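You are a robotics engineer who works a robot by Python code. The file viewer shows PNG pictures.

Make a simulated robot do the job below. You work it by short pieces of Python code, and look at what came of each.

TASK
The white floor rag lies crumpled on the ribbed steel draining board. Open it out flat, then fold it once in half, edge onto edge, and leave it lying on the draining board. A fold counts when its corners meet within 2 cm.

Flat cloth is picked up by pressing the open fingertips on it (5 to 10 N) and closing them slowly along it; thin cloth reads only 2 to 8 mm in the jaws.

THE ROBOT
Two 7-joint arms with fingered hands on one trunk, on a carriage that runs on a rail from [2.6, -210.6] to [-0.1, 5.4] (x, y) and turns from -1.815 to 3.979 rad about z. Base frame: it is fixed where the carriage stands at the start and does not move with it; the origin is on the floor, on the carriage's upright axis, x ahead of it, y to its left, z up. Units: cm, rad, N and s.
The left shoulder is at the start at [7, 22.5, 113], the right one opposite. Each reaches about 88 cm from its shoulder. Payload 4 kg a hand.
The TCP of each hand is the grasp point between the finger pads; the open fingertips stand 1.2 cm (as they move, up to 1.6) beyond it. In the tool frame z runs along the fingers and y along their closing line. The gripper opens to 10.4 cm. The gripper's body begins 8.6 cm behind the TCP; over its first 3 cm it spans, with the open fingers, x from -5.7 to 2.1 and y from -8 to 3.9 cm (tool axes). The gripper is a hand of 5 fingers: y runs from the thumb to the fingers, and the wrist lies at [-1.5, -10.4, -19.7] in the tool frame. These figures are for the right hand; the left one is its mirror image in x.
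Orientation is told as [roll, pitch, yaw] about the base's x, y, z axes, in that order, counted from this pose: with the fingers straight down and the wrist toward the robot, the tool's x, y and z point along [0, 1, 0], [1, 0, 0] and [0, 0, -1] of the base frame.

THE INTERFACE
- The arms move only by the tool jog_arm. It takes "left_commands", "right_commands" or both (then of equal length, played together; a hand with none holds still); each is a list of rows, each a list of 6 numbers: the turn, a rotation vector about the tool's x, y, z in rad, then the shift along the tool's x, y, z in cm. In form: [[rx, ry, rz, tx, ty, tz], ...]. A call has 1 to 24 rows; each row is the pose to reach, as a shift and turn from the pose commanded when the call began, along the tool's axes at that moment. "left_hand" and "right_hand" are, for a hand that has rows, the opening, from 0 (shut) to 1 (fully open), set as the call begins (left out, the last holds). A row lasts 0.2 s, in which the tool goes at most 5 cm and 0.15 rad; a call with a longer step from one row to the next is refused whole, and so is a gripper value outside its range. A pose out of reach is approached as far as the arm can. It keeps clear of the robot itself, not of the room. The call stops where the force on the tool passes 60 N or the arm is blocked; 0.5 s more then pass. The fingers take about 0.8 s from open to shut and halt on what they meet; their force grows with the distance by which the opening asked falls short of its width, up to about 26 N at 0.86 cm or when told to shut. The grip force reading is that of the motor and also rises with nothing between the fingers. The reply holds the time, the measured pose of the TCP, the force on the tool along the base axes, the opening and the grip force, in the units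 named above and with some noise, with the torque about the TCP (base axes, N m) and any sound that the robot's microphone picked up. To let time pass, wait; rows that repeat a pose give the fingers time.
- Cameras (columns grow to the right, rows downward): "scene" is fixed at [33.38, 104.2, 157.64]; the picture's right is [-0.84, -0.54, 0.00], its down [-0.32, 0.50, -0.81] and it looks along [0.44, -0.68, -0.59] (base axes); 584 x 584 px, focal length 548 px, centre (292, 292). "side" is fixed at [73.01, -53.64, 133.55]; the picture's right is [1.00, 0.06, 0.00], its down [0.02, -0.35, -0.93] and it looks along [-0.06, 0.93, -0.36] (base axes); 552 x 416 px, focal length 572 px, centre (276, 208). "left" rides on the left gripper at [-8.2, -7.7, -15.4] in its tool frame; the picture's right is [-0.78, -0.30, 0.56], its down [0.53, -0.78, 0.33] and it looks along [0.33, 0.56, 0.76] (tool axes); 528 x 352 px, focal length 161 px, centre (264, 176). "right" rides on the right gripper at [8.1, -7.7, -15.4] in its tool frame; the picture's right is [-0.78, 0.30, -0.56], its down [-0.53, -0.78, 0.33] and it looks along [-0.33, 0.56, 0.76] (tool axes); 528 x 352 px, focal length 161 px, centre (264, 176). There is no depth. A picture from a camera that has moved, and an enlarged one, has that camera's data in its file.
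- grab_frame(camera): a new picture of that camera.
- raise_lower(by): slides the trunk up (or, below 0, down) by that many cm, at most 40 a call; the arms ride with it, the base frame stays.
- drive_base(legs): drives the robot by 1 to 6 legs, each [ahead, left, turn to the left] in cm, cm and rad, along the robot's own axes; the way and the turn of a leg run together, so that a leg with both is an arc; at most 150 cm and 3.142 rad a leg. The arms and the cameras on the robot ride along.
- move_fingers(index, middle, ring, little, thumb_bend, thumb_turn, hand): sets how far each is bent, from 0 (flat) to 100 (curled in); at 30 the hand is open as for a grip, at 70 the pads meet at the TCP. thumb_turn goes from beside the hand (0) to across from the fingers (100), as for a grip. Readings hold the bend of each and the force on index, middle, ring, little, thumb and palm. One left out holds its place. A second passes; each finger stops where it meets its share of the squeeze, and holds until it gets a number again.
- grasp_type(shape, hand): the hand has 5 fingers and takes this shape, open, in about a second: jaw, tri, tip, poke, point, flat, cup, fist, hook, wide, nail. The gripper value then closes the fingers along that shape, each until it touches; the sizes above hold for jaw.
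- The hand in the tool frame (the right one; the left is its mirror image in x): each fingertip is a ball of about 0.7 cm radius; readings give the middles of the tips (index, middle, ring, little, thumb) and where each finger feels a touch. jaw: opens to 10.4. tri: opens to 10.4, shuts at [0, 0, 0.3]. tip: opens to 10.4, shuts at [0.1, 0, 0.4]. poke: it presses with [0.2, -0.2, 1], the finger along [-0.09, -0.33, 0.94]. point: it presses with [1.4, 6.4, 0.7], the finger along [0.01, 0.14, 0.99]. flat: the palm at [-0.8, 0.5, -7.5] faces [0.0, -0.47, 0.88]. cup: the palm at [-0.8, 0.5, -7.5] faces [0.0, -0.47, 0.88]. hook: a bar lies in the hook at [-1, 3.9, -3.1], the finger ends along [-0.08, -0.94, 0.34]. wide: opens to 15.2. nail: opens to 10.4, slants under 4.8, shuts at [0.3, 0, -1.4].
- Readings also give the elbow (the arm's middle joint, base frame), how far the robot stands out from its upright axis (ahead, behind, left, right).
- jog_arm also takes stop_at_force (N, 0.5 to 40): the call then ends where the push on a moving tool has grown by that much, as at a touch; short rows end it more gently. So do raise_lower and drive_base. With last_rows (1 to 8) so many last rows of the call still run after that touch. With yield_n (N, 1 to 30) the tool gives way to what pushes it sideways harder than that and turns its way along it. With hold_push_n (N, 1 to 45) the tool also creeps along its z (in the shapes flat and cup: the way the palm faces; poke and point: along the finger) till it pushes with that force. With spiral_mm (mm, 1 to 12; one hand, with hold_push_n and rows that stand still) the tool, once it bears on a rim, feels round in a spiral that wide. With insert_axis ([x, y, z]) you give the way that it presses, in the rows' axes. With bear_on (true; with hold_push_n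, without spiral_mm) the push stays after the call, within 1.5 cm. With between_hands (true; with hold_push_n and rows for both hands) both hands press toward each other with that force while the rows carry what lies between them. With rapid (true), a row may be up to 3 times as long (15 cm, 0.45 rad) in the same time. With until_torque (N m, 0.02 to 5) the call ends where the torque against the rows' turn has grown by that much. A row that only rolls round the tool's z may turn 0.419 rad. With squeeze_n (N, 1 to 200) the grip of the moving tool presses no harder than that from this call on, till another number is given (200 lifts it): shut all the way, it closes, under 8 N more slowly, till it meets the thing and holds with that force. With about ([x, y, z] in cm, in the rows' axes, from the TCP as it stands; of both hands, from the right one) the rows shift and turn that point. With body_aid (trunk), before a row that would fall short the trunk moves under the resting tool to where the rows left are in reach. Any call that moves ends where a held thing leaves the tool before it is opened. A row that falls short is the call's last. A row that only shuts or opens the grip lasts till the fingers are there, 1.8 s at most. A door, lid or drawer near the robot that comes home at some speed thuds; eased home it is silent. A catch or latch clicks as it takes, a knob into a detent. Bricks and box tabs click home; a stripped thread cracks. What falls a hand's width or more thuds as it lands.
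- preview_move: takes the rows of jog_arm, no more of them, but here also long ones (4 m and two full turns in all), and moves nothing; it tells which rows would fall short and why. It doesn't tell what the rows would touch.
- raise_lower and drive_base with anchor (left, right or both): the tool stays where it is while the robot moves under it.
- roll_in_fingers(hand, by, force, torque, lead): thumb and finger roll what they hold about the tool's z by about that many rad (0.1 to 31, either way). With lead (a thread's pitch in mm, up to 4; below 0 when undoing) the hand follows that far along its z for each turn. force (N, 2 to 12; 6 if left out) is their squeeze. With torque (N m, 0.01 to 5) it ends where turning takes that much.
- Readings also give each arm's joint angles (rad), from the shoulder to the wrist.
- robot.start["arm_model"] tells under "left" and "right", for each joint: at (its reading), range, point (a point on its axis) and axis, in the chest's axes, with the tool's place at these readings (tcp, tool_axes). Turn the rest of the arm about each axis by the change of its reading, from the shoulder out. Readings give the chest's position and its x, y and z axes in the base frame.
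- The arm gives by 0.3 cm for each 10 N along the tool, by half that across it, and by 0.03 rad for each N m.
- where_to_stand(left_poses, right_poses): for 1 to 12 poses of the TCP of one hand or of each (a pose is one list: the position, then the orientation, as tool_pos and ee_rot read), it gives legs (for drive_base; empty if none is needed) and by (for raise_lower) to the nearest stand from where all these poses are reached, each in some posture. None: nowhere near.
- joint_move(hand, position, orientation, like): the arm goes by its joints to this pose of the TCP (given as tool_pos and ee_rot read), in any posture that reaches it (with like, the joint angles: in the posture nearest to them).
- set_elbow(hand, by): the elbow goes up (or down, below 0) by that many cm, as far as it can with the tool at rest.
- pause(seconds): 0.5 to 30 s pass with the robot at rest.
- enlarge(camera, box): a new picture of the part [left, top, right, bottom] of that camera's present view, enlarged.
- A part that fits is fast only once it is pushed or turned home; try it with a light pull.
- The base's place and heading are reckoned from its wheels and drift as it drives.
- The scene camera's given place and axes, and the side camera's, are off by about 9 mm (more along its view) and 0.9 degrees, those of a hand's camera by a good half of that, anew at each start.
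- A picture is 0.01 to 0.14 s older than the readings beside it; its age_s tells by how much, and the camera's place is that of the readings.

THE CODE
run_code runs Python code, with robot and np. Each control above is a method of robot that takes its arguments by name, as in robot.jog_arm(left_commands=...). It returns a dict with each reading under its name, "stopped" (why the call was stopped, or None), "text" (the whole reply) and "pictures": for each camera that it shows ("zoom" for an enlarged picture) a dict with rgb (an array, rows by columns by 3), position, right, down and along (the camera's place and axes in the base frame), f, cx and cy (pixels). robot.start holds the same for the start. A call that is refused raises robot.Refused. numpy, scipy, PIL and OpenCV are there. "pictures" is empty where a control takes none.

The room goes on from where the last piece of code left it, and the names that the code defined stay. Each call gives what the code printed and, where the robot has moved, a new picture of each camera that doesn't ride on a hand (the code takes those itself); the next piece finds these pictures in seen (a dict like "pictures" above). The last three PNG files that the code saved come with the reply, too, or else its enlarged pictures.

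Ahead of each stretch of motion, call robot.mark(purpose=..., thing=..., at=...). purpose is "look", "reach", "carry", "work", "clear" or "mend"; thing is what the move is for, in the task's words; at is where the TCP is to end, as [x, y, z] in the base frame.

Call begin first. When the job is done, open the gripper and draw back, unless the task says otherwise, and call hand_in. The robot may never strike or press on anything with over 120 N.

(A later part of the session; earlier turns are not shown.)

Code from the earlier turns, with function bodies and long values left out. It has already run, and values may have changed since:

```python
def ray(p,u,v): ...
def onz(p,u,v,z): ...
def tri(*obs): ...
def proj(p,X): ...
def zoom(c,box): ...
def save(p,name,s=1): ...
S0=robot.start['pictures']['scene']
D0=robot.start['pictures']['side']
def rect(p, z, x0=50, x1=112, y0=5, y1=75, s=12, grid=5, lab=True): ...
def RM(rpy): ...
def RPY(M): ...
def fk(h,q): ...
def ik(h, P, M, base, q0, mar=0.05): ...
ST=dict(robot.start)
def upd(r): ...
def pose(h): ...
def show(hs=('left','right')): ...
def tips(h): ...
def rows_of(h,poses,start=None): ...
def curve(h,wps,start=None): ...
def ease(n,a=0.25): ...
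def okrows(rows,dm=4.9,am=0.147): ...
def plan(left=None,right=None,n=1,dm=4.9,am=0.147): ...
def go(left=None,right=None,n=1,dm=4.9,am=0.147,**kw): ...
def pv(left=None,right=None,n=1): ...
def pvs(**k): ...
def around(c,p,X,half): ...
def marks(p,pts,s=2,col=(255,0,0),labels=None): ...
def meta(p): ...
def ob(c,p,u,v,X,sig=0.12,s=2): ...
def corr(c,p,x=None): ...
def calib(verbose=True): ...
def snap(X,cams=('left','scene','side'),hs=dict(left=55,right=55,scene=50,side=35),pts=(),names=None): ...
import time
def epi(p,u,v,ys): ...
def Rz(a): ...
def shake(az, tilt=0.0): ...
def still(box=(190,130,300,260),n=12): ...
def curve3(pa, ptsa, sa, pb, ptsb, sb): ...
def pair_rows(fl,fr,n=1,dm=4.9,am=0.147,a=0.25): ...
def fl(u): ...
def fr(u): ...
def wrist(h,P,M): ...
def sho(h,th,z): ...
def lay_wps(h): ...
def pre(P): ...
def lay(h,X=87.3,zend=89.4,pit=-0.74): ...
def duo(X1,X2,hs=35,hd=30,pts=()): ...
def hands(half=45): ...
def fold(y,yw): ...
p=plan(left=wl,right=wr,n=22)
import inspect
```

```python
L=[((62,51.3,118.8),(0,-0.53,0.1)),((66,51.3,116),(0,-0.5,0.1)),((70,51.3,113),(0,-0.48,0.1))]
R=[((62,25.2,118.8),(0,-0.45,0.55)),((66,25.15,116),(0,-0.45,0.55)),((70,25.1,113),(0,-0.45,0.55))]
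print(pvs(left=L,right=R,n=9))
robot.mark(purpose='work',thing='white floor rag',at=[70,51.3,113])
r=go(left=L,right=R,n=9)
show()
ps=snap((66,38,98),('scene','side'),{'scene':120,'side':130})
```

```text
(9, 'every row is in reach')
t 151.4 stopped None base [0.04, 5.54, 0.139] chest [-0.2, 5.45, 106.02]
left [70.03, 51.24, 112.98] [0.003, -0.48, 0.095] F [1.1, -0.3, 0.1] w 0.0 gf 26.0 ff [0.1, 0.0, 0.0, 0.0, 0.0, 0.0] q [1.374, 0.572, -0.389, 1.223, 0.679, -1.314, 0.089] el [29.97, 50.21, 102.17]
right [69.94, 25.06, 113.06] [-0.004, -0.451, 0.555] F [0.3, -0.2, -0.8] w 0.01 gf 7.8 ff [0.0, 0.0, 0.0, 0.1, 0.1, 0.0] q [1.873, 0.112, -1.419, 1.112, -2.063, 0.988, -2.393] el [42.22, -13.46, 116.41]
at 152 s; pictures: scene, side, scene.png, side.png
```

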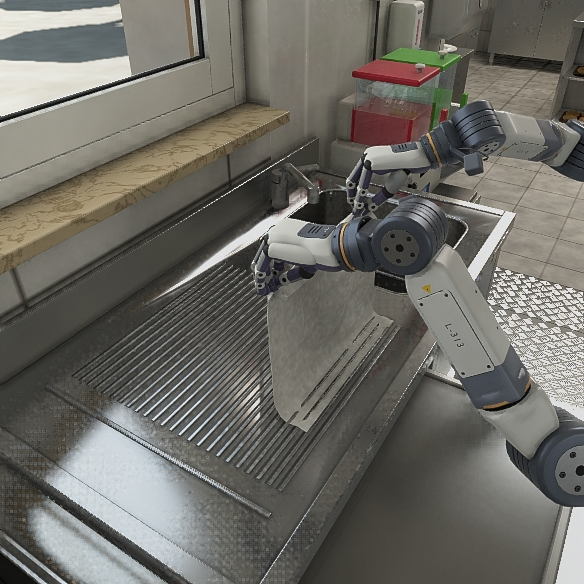

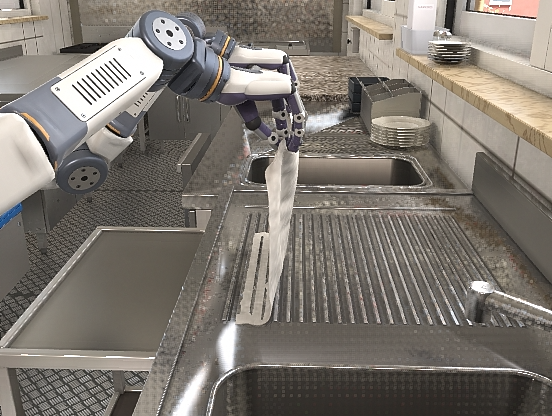

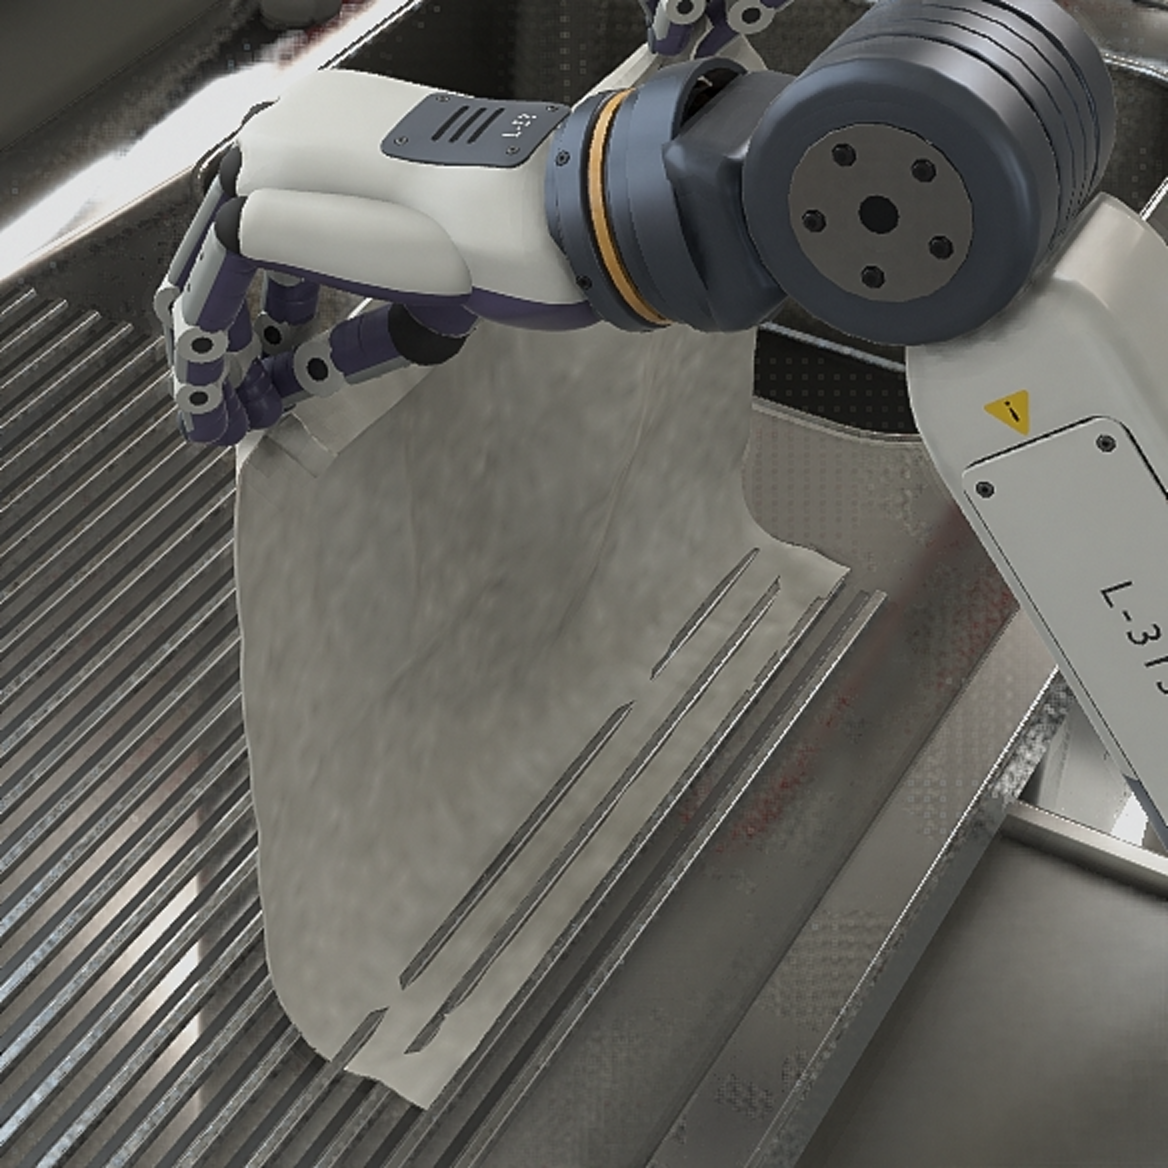

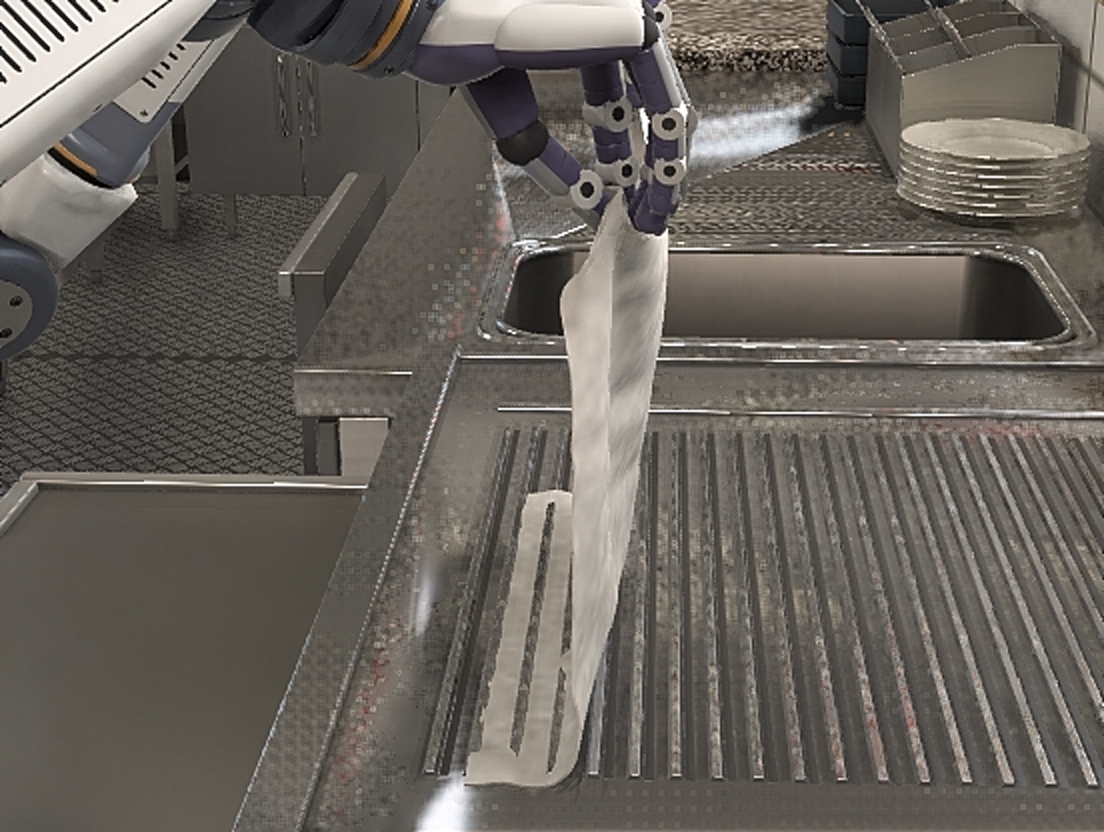

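```python
s,d=ps['scene'],ps['side']
print(onz(s,427/2,1108/2,87.3),onz(s,850/2,569/2,87.3),onz(d,466/2,783/2,87.3),onz(d,527/2,493/2,87.3))
print(tri((s,427/2,1108/2),(d,527/2,493/2)),tri((s,850/2,569/2),(d,466/2,783/2)))
save(rect(s,87.3,55,80,14,58,s=22),'rect.png')
```

```text
[63.35 52.77 87.3 ] [63.21 19.44 87.3 ] [63.35 19.16 87.3 ] [63.24 52.76 87.3 ]
(array([63.29, 52.78, 87.31]), [0.05, 0.05]) (array([63.29, 19.32, 87.19]), [0.04, 0.04])
at 152 s; pictures: rect.png
```

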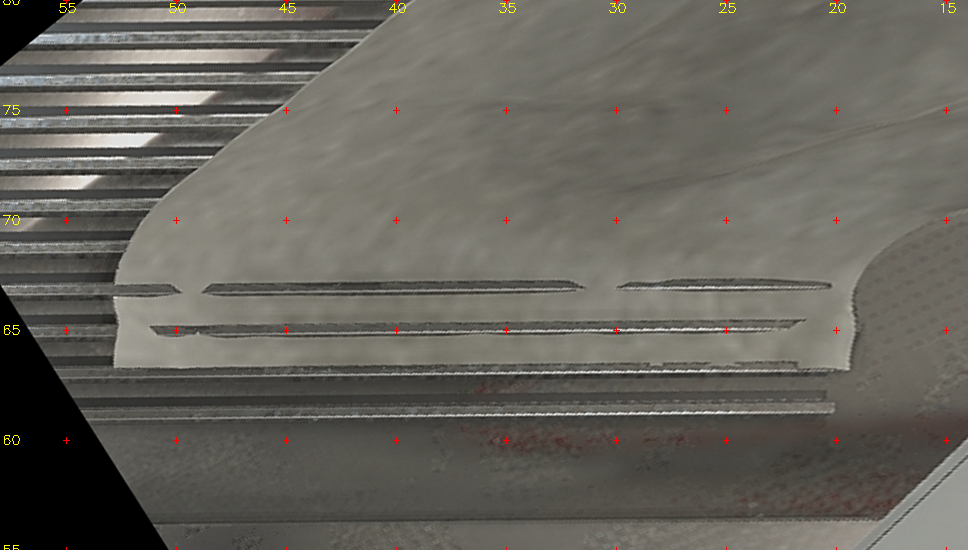

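```python
L=[((76,51.25,106.5),(0,-0.45,0.1)),((81,51.2,100.3),(0,-0.45,0.1)),((82.5,51.2,96.5),(0,-0.47,0.1))]
R=[((76,25.05,106.5),(0,-0.44,0.55)),((81,25.0,100.3),(0,-0.44,0.55)),((82.5,25.0,97),(0,-0.46,0.55))]
print(pvs(left=L,right=R,n=9))
robot.mark(purpose='work',thing='white floor rag',at=[82.5,51.2,96.5])
r=go(left=L,right=R,n=9)
show()
ps=snap((74,36,91),('scene','side'),{'scene':95,'side':90})
```

```text
(9, 'every row is in reach')
t 154.4 stopped None base [0.04, 5.54, 0.139] chest [-0.12, 5.33, 105.87]
left [82.57, 51.33, 96.38] [-0.003, -0.472, 0.11] F [0.5, -0.5, 0.1] w 0.0 gf 25.8 ff [0.1, 0.0, 0.0, 0.0, 0.0, 0.0] q [1.368, 0.335, -0.428, 0.567, 0.642, -0.766, -0.136] el [34.25, 43.59, 101.32]
right [82.56, 25.07, 96.71] [0.009, -0.451, 0.548] F [-0.5, 0.2, -0.6] w 0.01 gf 7.9 ff [0.0, 0.1, 0.0, 0.0, 0.0, 0.0] q [1.614, -0.145, -1.471, 0.403, -1.864, 0.564, -2.882] el [41.92, -4.81, 107.25]
at 155 s; pictures: scene, side, scene.png, side.png
```

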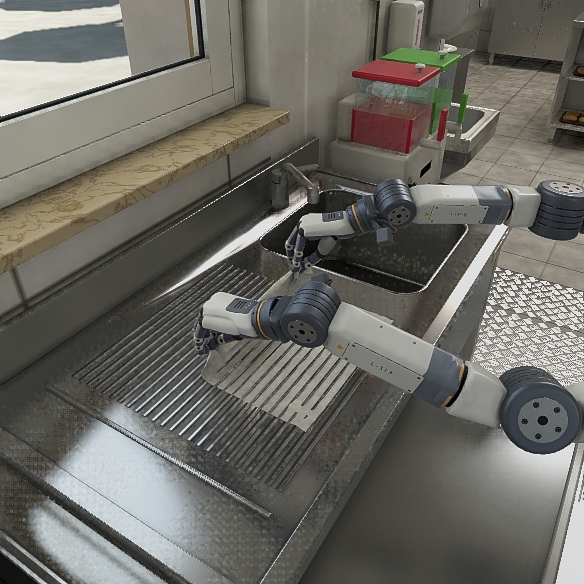

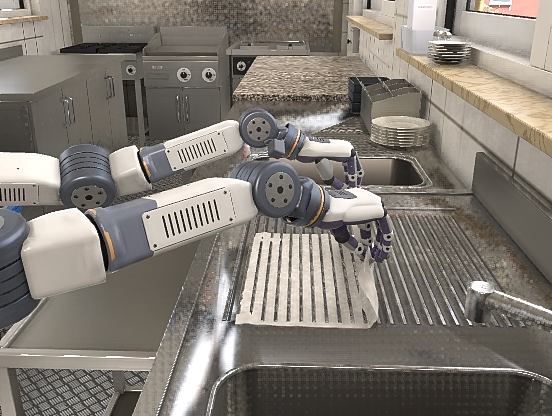

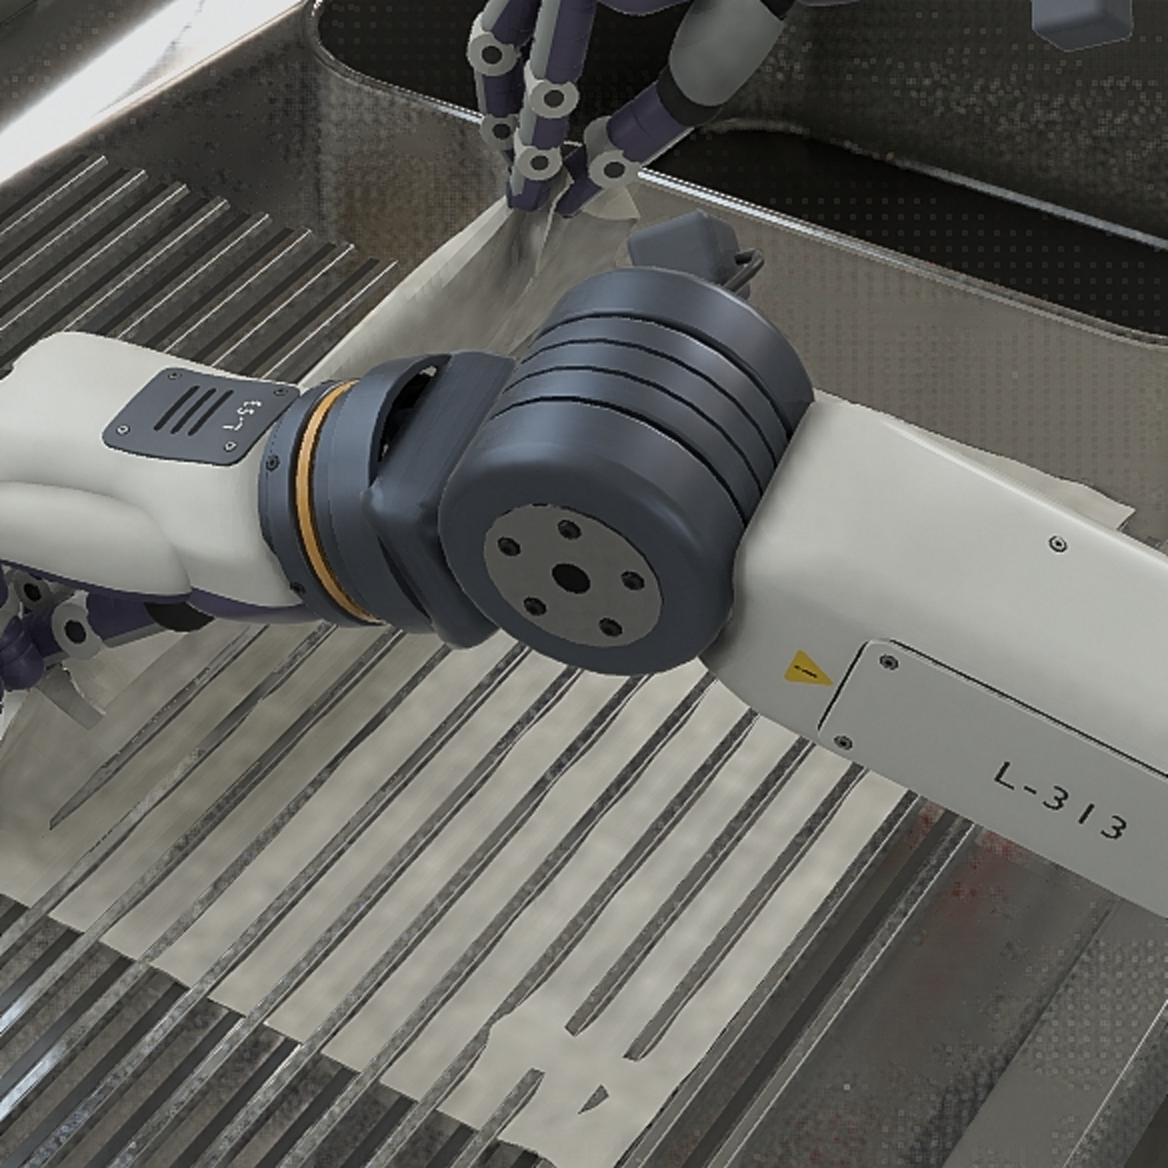

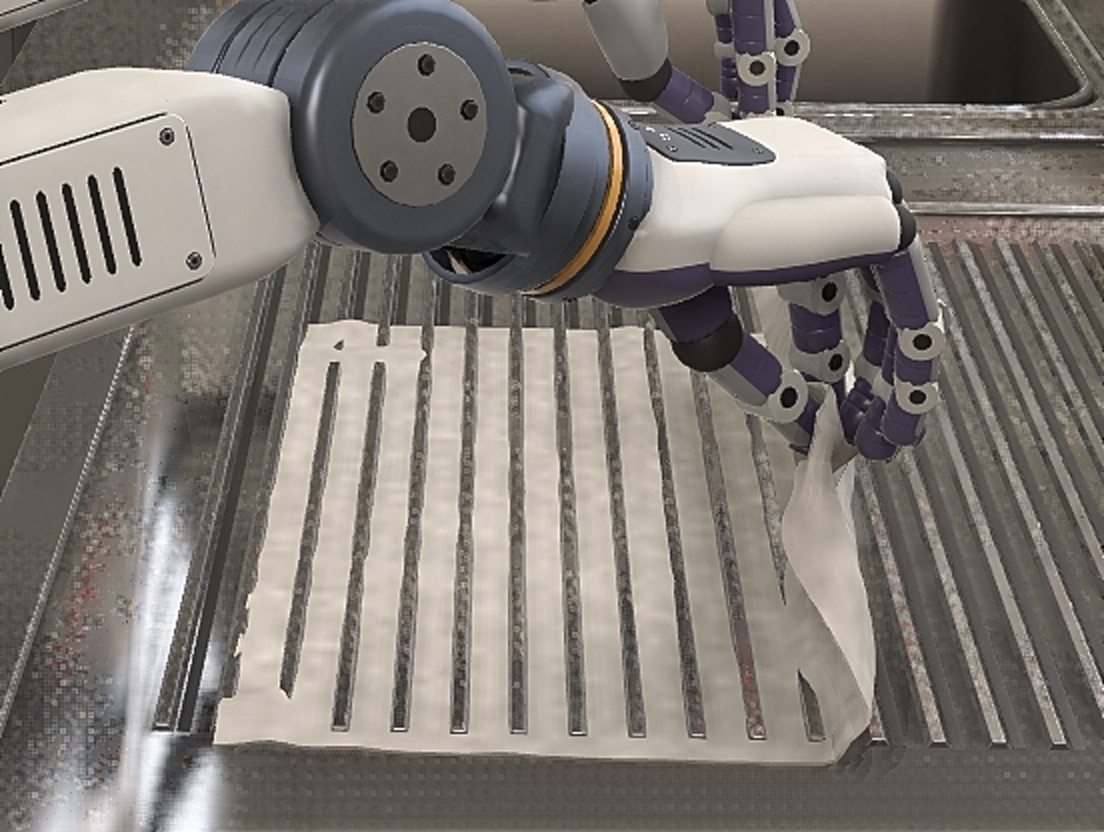

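```python
hp=hands(70)
L=[((77,51.2,94.2),(0,-0.25,0.1)),((71,51.15,92.6),(0,-0.0,0.1))]
R=[((76.5,24.95,94.6),(0,-0.22,0.6)),((70,24.9,92.8),(0,0.0,0.68))]
print(pvs(left=L,right=R,n=9))
for pl in (0.1,0.25,0.4):
  for yr in (0.6,0.75):
    print(pl,yr,pvs(left=L+[((66.6,51.1,89.3),(0,pl,0.1))],right=R+[((64.5,24.8,89.3),(0,min(pl,0.25),yr))],n=12))
```

```text
(9, 'every row is in reach')
0.1 0.6 (12, 'every row is in reach')
0.1 0.75 (12, 'every row is in reach')
0.25 0.6 (12, 'every row is in reach')
0.25 0.75 (12, 'every row is in reach')
0.4 0.6 (12, 'every row is in reach')
0.4 0.75 (12, 'every row is in reach')
at 155 s; pictures: scene, side, hands.png
```

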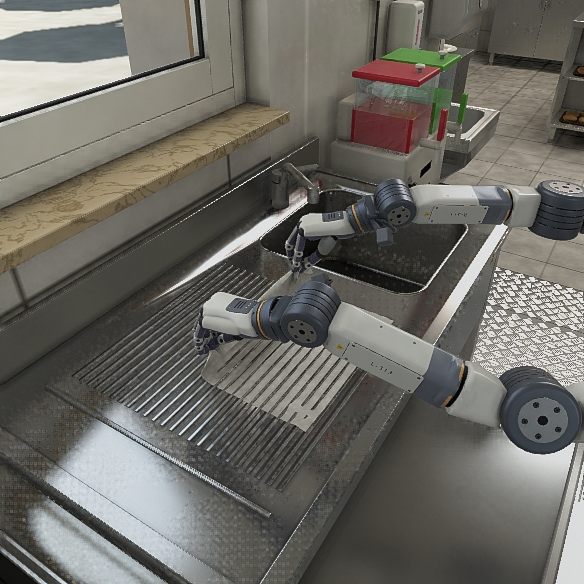

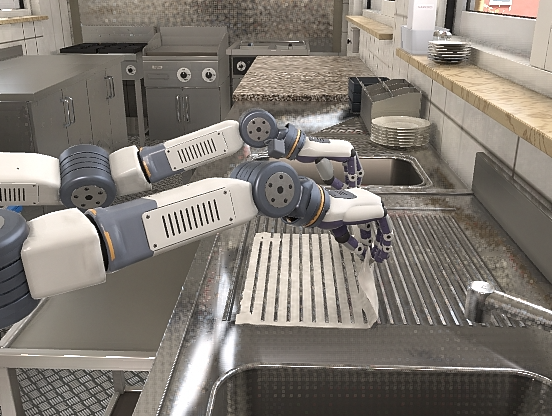

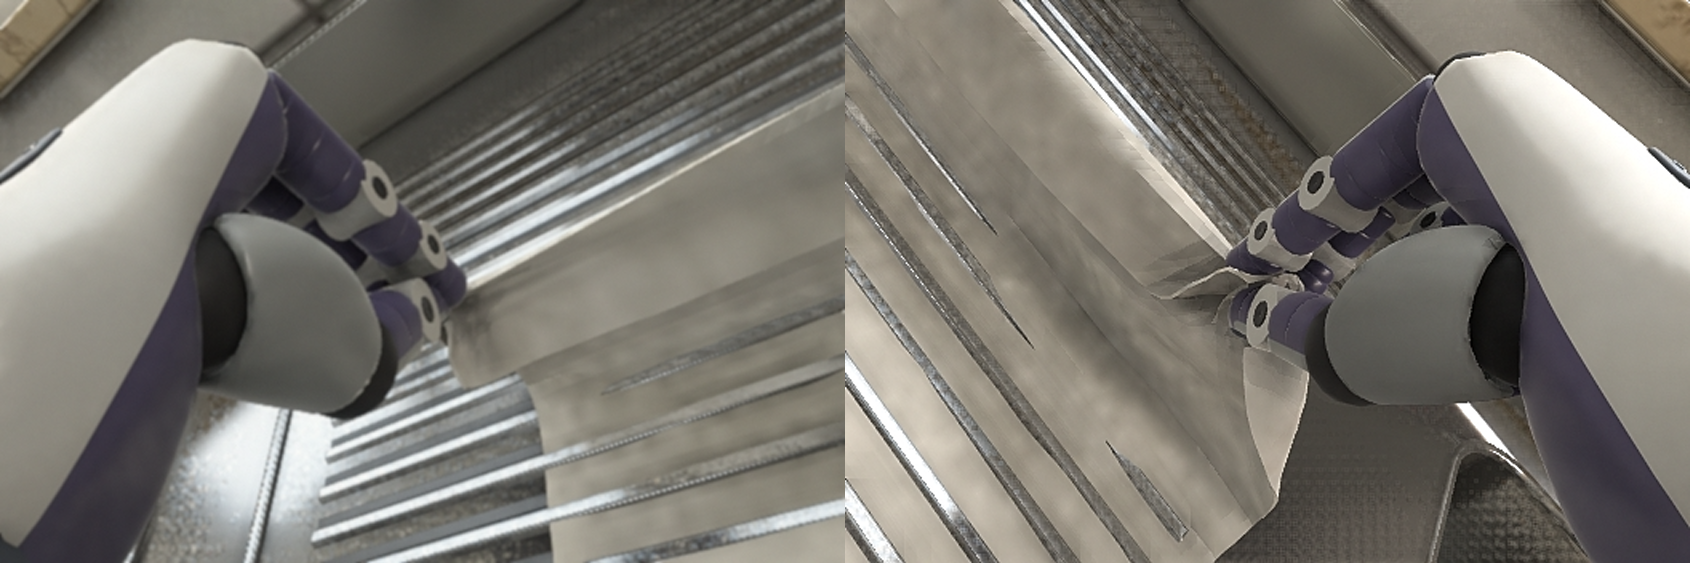

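```python
robot.mark(purpose='work',thing='white floor rag',at=[69.5,51.15,92.2])
L=[((76.5,51.2,94.2),(0,-0.22,0.1)),((69.5,51.15,92.2),(0,0.1,0.1))]
R=[((76,24.95,94.6),(0,-0.22,0.6)),((68.5,24.9,92.6),(0,0.05,0.68))]
print(pvs(left=L,right=R,n=10))
r=go(left=L,right=R,n=10)
show()
ps4=duo((70,52,89),(70,21,89),45,45)
hp=hands(70)
```

```text
(10, 'every row is in reach')
t 156.9 stopped None base [0.04, 5.54, 0.139] chest [-0.03, 5.25, 106.05]
left [69.5, 51.18, 92.47] [-0.005, 0.1, 0.1] F [0.1, -0.8, 0.4] w 0.0 gf 26.0 ff [0.0, 0.0, 0.0, 0.1, 0.0, 0.0] q [1.33, 0.463, -0.506, 0.824, 0.693, -1.482, -0.019] el [31.98, 47.11, 100.36]
right [68.49, 24.91, 92.63] [-0.007, 0.043, 0.677] F [0.2, -0.2, 0.3] w 0.01 gf 7.6 ff [0.1, 0.1, 0.0, 0.1, 0.0, 0.2] q [1.669, -0.042, -1.52, 0.813, -1.74, 1.105, -2.782] el [43.15, -7.99, 109.12]
at 157 s; pictures: scene, side, scene.png, side.png, hands.png
```

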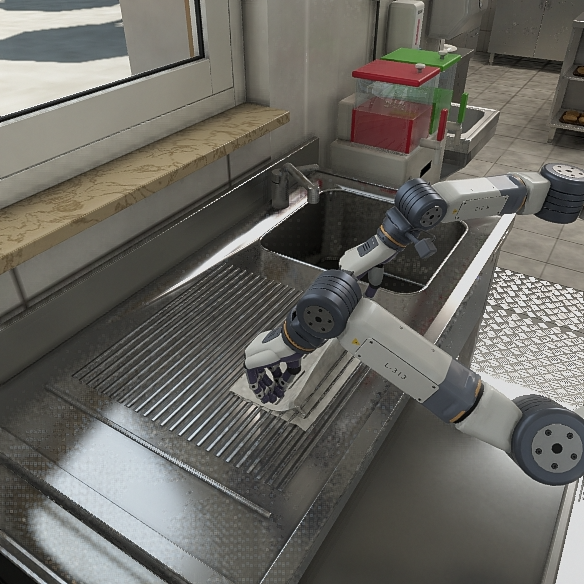

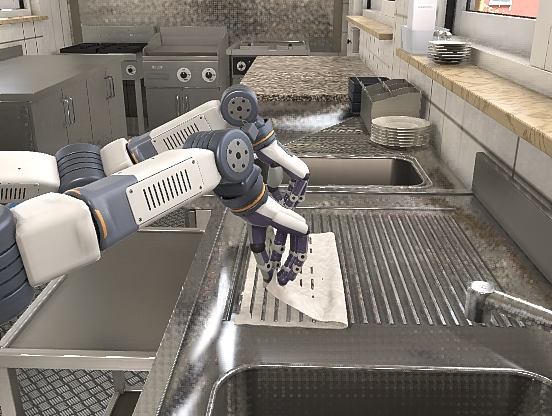

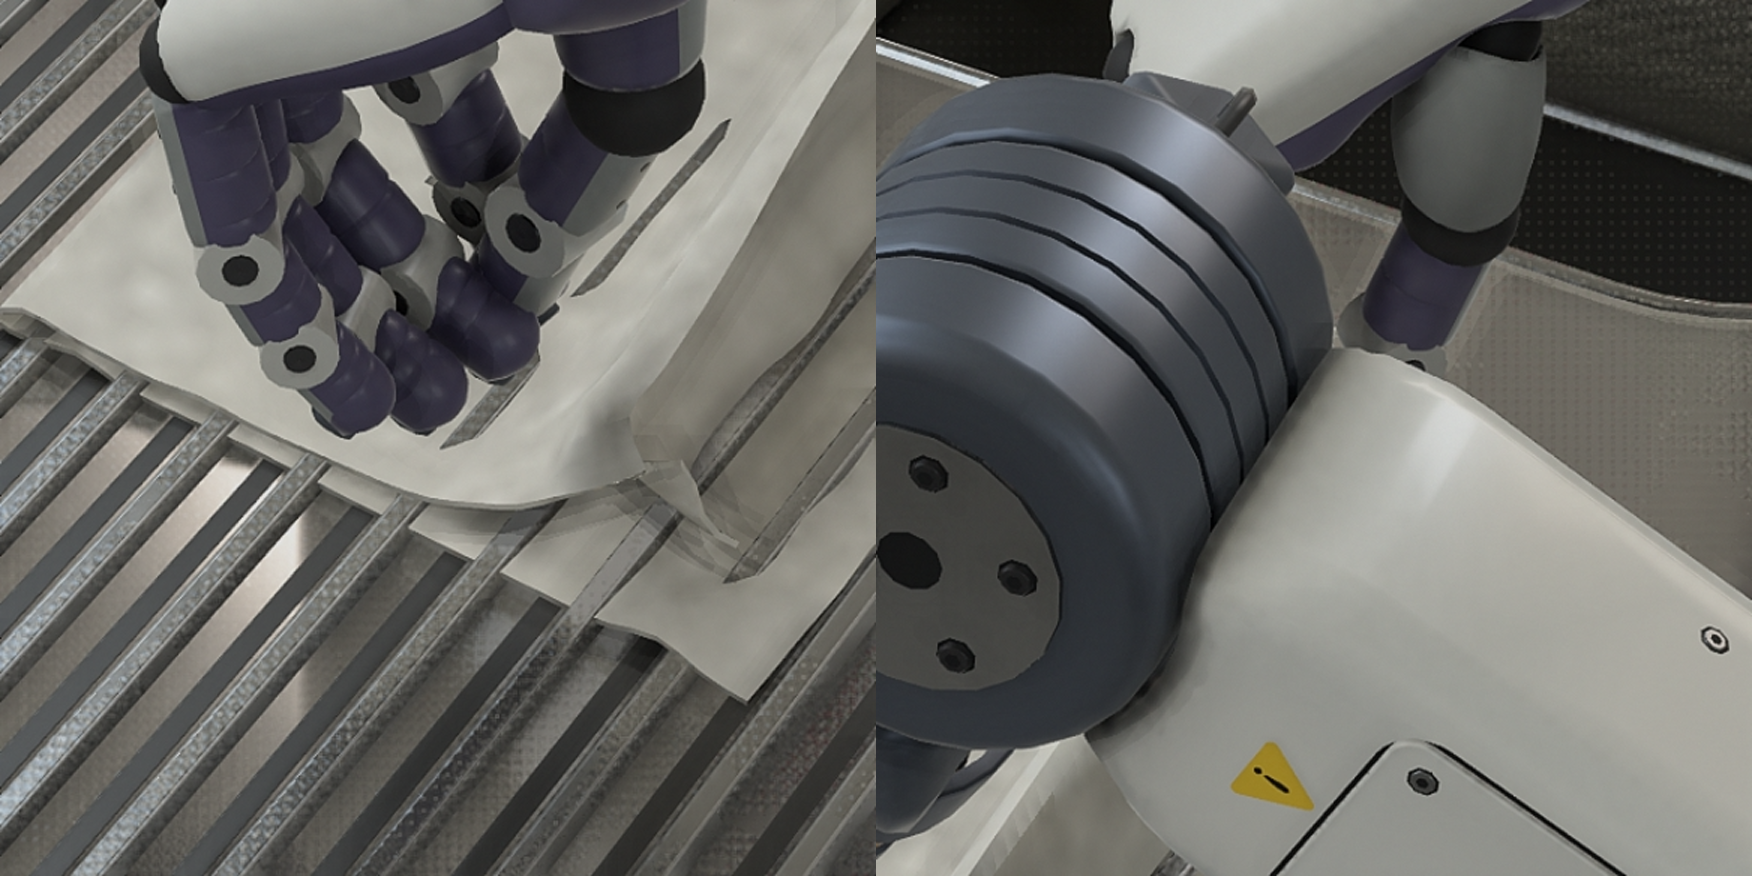

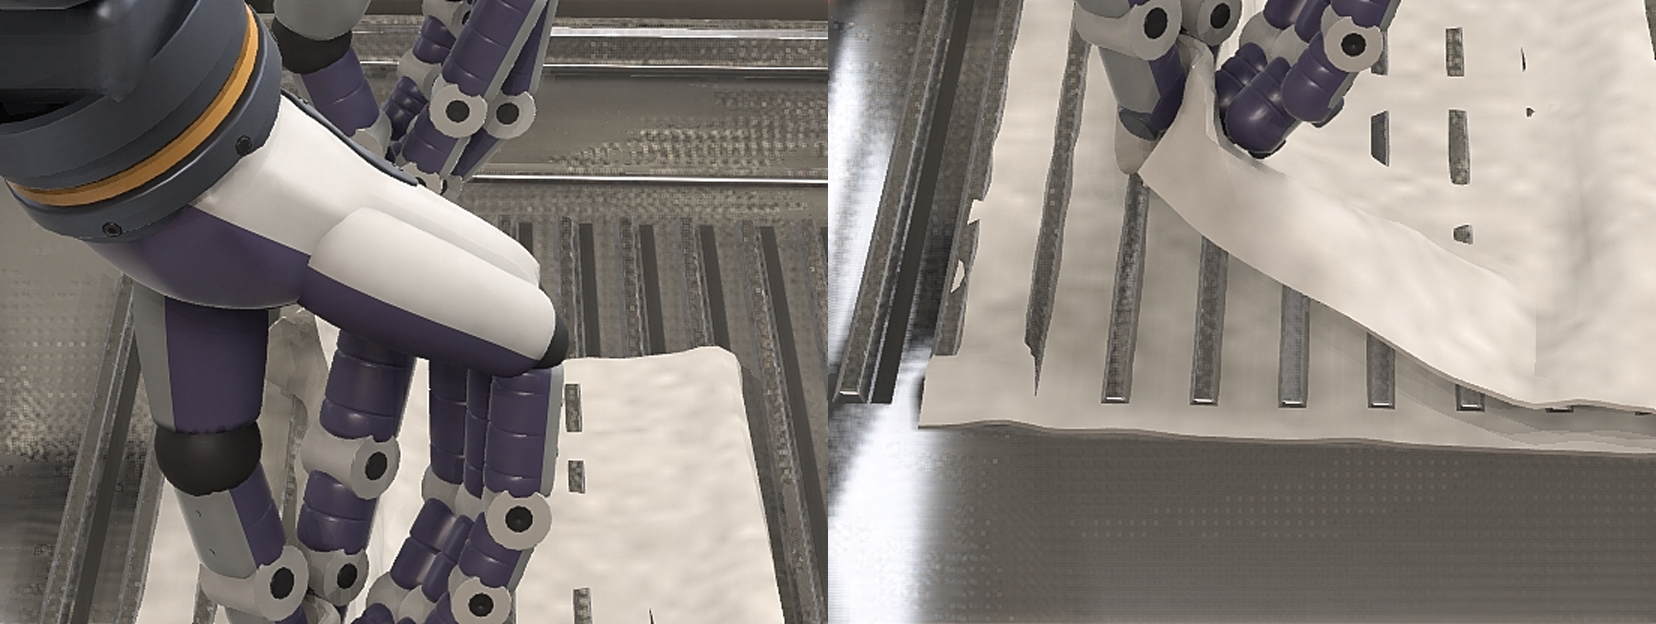

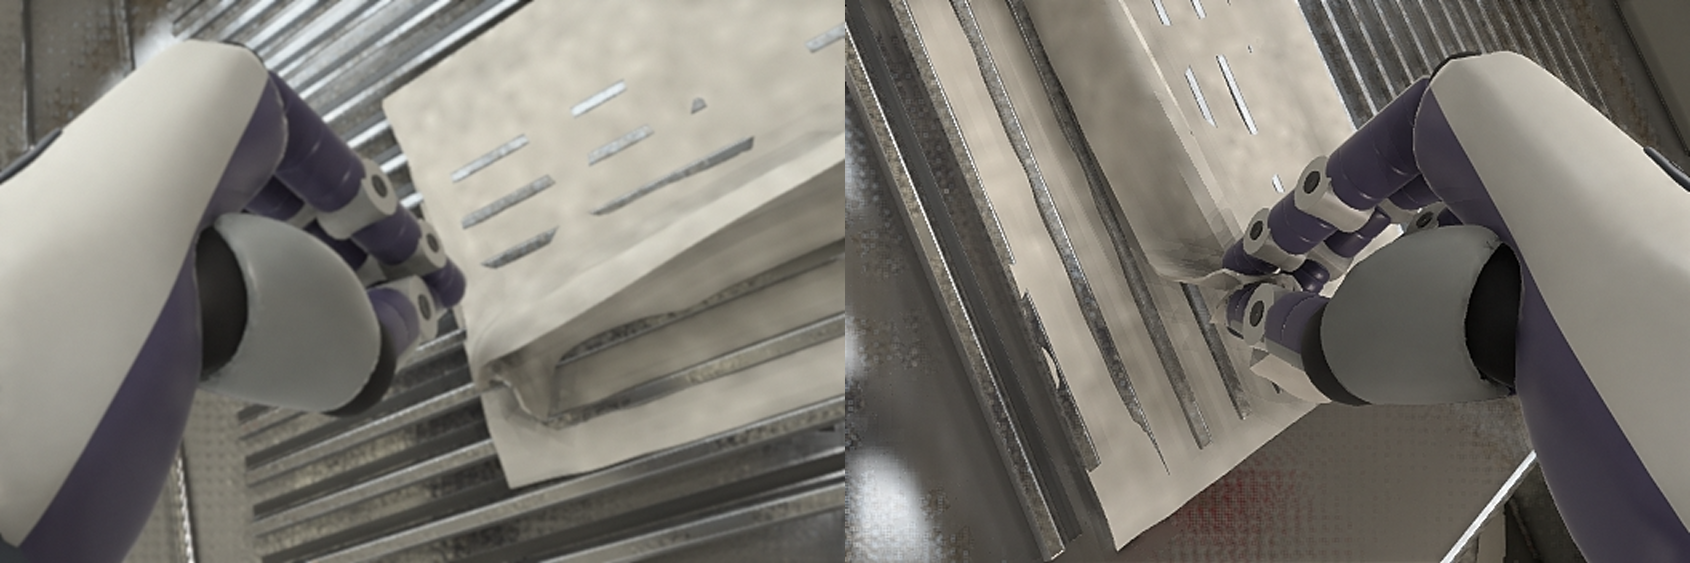

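```python
sA,sB,dA,dB=ps4
pl,pr=hp
print('free L',onz(sA,748/1.5,700/1.5,87.3),'free R',onz(dB,(919-828)/1.5,427/1.5,87.3))
print('nose L',onz(sA,2/1.5,312/1.5,87.8),onz(dA,730/1.5,350/1.5,88.0),onz(pl,384/1.6,100/1.6,87.8))
print('tip L',tri((sA,738/1.5,545/1.5),(pl,548/1.6,420/1.6)))
print('crest L',tri((sA,645/1.5,470/1.5),(pl,480/1.6,380/1.6)))
print('tip R',tri((dB,(1141-828)/1.5,174/1.5),(pr,(1252-845)/1.6,368/1.6)))
z=corr('side',around('side',corr('side',D0),(73,22,89),55));save(z,'side.png',2)
z2=corr('scene',around('scene',corr('scene',S0),(69,51,89),28));save(z2,'scene.png',2)
p=corr('left',robot.grab_frame(camera='left')['pictures']['left']);zl=corr('left',around('left',p,(68,47,88.5),50));save(zl,'left.png',2.5)
```

```text
free L [63.55 52.72 87.3 ] free R [63.17 18.89 87.3 ]
nose L [78.94 52.75 87.8 ] [78.91 52.3  88.  ] [79.13 52.69 87.8 ]
tip L (array([65.15, 50.56, 88.05]), [0.07, 0.07])
crest L (array([66.6 , 51.46, 89.96]), [0.23, 0.23])
tip R (array([67.6 , 22.75, 91.34]), [0.03, 0.03])
at 157 s; pictures: side.png, scene.png, left.png
```

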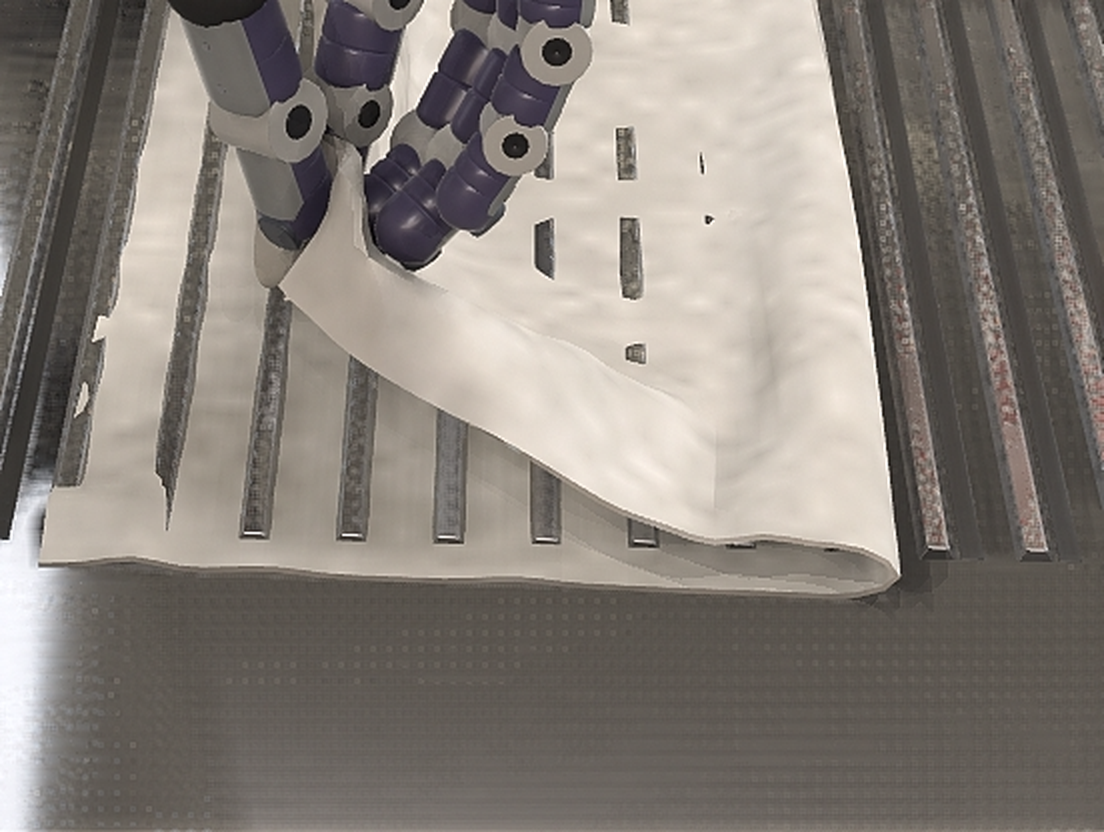

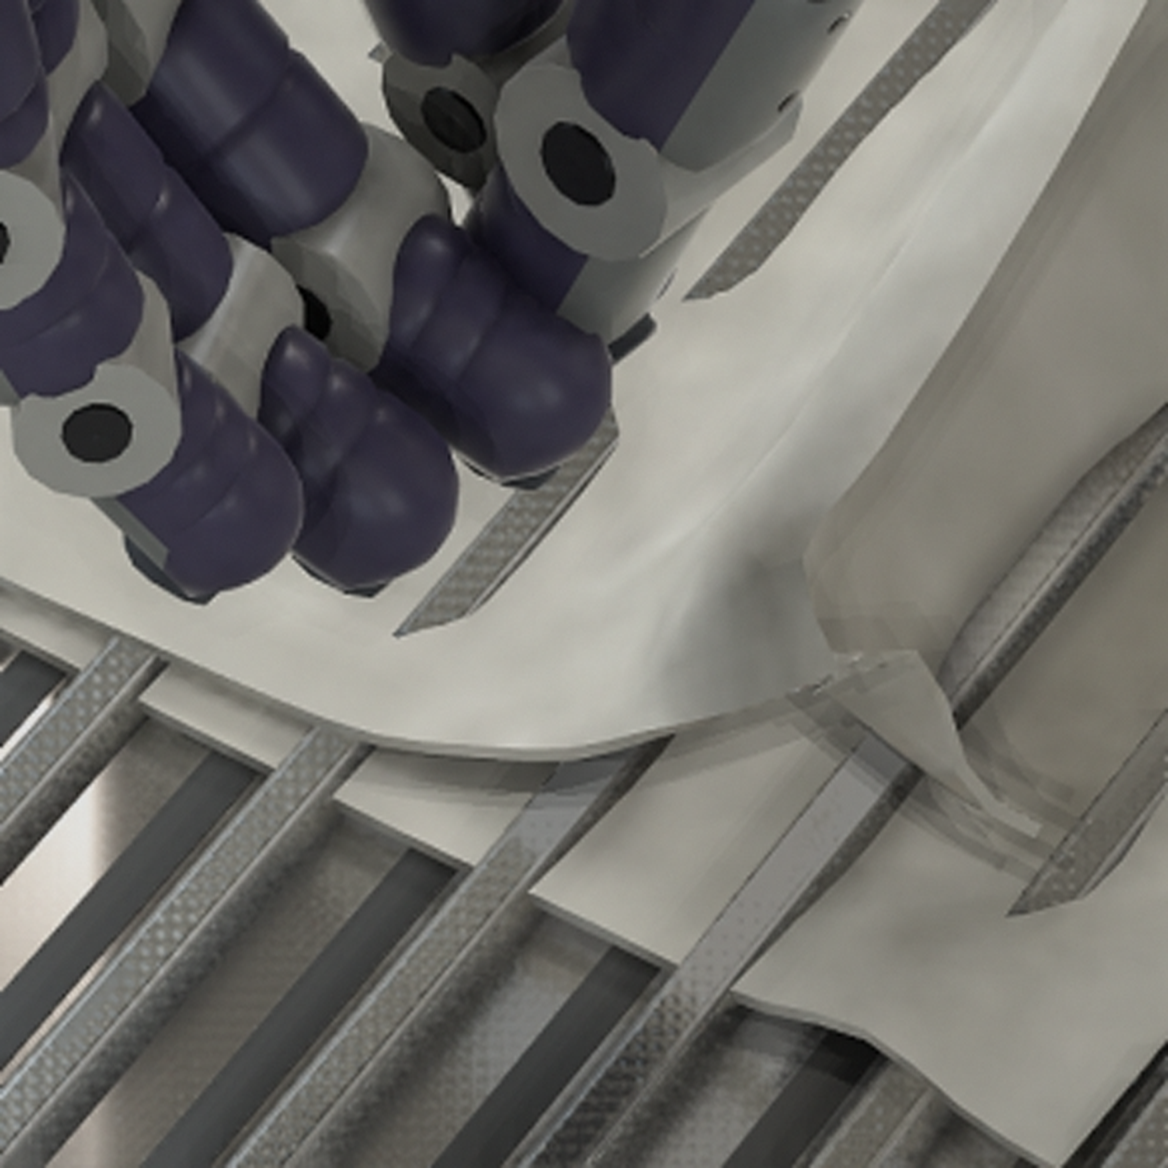

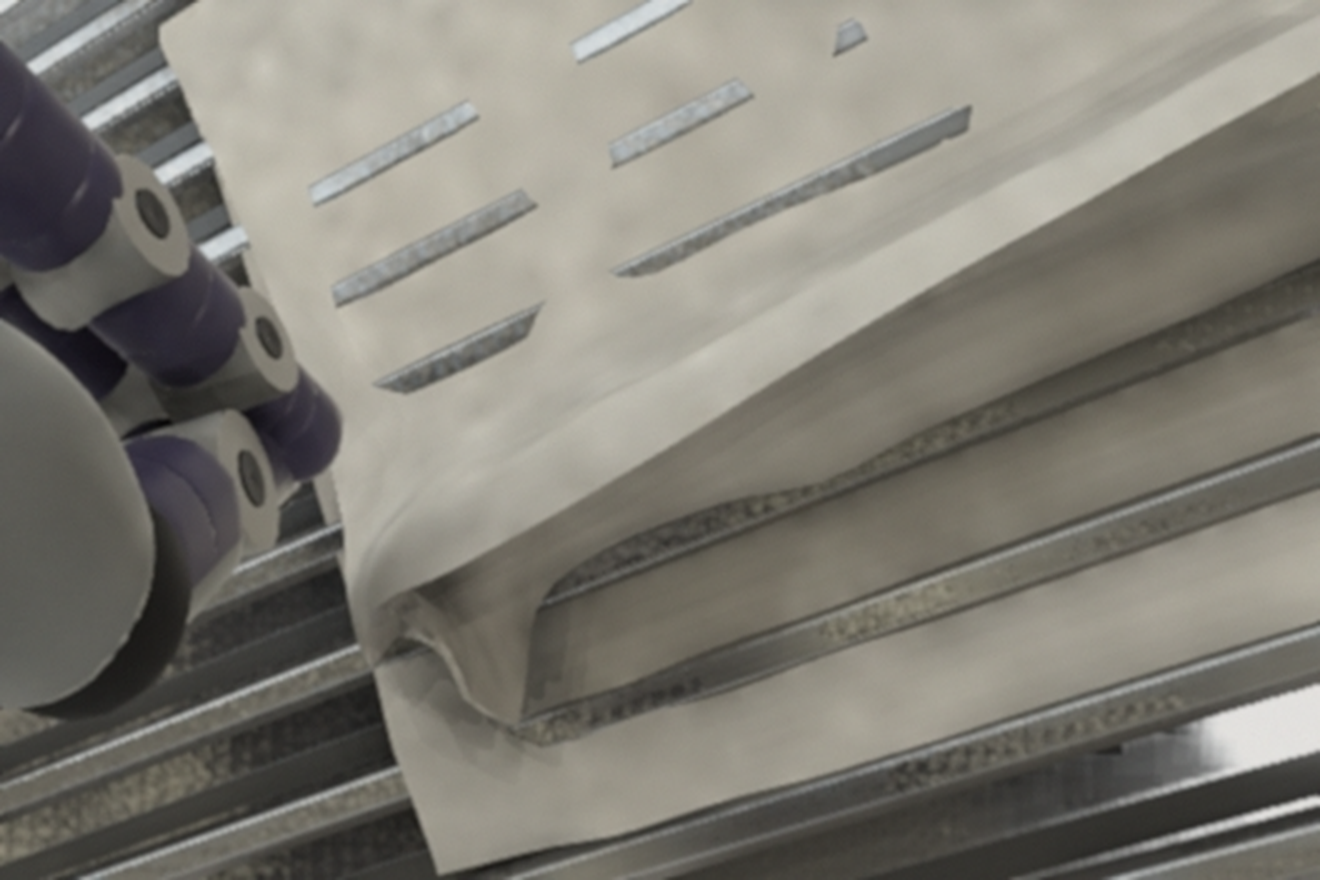

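```python
print('nose R',onz(z,898/2,578/2,87.8),'bottom R',onz(z,40/2,566/2,87.2),onz(z,850/2,598/2,87.1))
for n,a,b in [('tip',(1040,835),(520,722)),('bend',(915,652),(420,628)),('side crest',(850,665),(372,665)),('knee',(945,668),(545,603)),('hem2',(1075,490),(680,515)),('sil',(806,570),(400,595))]:
    print(n,tri((z2,a[0]/2,a[1]/2),(zl,b[0]/2.5,b[1]/2.5)))
print(zl['position'])
print(tips('left'));print(tips('right'))
print(ST['text'] if 'text' in ST else ST.keys())
zl2=corr('left',around('left',p,(66,50.5,88.7),20));save(zl2,'left.png',2.5)
z3=corr('scene',around('scene',corr('scene',S0),(66,50.5,88.7),16));save(z3,'scene.png',2)
z4=corr('side',around('side',corr('side',D0),(66,48,88.7),20));save(z4,'side.png',2)
```

```text
nose R [79.6  18.53 87.8 ] bottom R [63.17 19.   87.2 ] [78.75 18.89 87.1 ]
tip (array([65.17, 50.55, 88.03]), [0.09, 0.09])
bend (array([66.43, 50.79, 89.72]), [0.32, 0.32])
side crest (array([66.34, 51.53, 90.21]), [0.11, 0.11])
knee (array([66.61, 49.55, 88.13]), [0.04, 0.04])
hem2 (array([66.98, 47.23, 87.92]), [0.18, 0.18])
sil (array([67.12, 50.84, 90.15]), [0.06, 0.06])
[ 64.23  43.07 109.22]
[[69.32 50.53 92.23]
 [68.89 52.27 92.3 ]
 [69.16 53.9  92.47]
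 [69.44 55.53 93.61]
 [69.25 51.4  92.47]]
[[68.33 25.64 92.07]
 [69.54 24.3  92.18]
 [70.28 22.72 92.65]
 [71.38 21.74 93.79]
 [67.91 24.5  92.22]]
t: 0.0
left_tool_pos: [33.21, 51.56, 104.91]
left_ee_rot: [-0.001, 0.0, 0.0]
left_contact_force: [0.6, 0.5, 0.2]
left_wrist_torque: [0.02, -0.01, 0.01]
left_grip_width: 10.36
left_grasp_force: 0.1
left_shape: jaw
left_bend: [30.0, 30.0, 30.0, 30.0, 30.0, 97.0]
left_finger forces: [0.0, 0.0, 0.0, 0.0, 0.1, 0.0]
left_fingertips: [[-0.55, 5.78, 0.33], [1.07, 5.84, 0.42], [2.81, 6.03, -0.03], [4.23, 5.7, -1.94], [0.0, -5.97, 0.18]]
left_joint angles: [-0.197, 1.059, 1.124, 2.101, 1.379, -1.915, 0.063]
left_elbow: [4.9, 52.93, 98.05]
right_tool_pos: [59.44, 2.64, 112.6]
right_ee_rot: [0.001, 0.001, 0.0]
right_contact_force: [0.1, -0.2, 0.5]
right_wrist_torque: [-0.02, 0.0, 0.02]
right_grip_width: 10.38
right_grasp_force: 0.1
right_shape: jaw
right_bend: [30.0, 30.0, 30.0, 30.0, 30.0, 97.0]
right_finger forces: [0.0, 0.0, 0.0, 0.0, 0.0, 0.1]
right_fingertips: [[0.59, 5.8, 0.31], [-1.07, 5.85, 0.42], [-2.8, 5.86, -0.06], [-4.29, 5.67, -1.87], [0.05, -5.9, 0.22]]
right_joint angles: [1.845, 0.215, -1.353, 1.457, -1.948, 1.655, -1.955]
right_elbow: [39.14, -27.98, 122.65]
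trunk travel left (down, up): [-62.5, 31.5]
robot x, y, heading: [-0.07, -0.29, 0.002]
stands out: [67.1, 22.8, 59.7, 232.7]
chest position: [-0.01, 0.02, 113.01]
chest axes: [[1.0, 0.0, 0.0], [0.0, 1.0, 0.0], [0.0, 0.0, 1.0]]
at 157 s; pictures: left.png, scene.png, side.png
```

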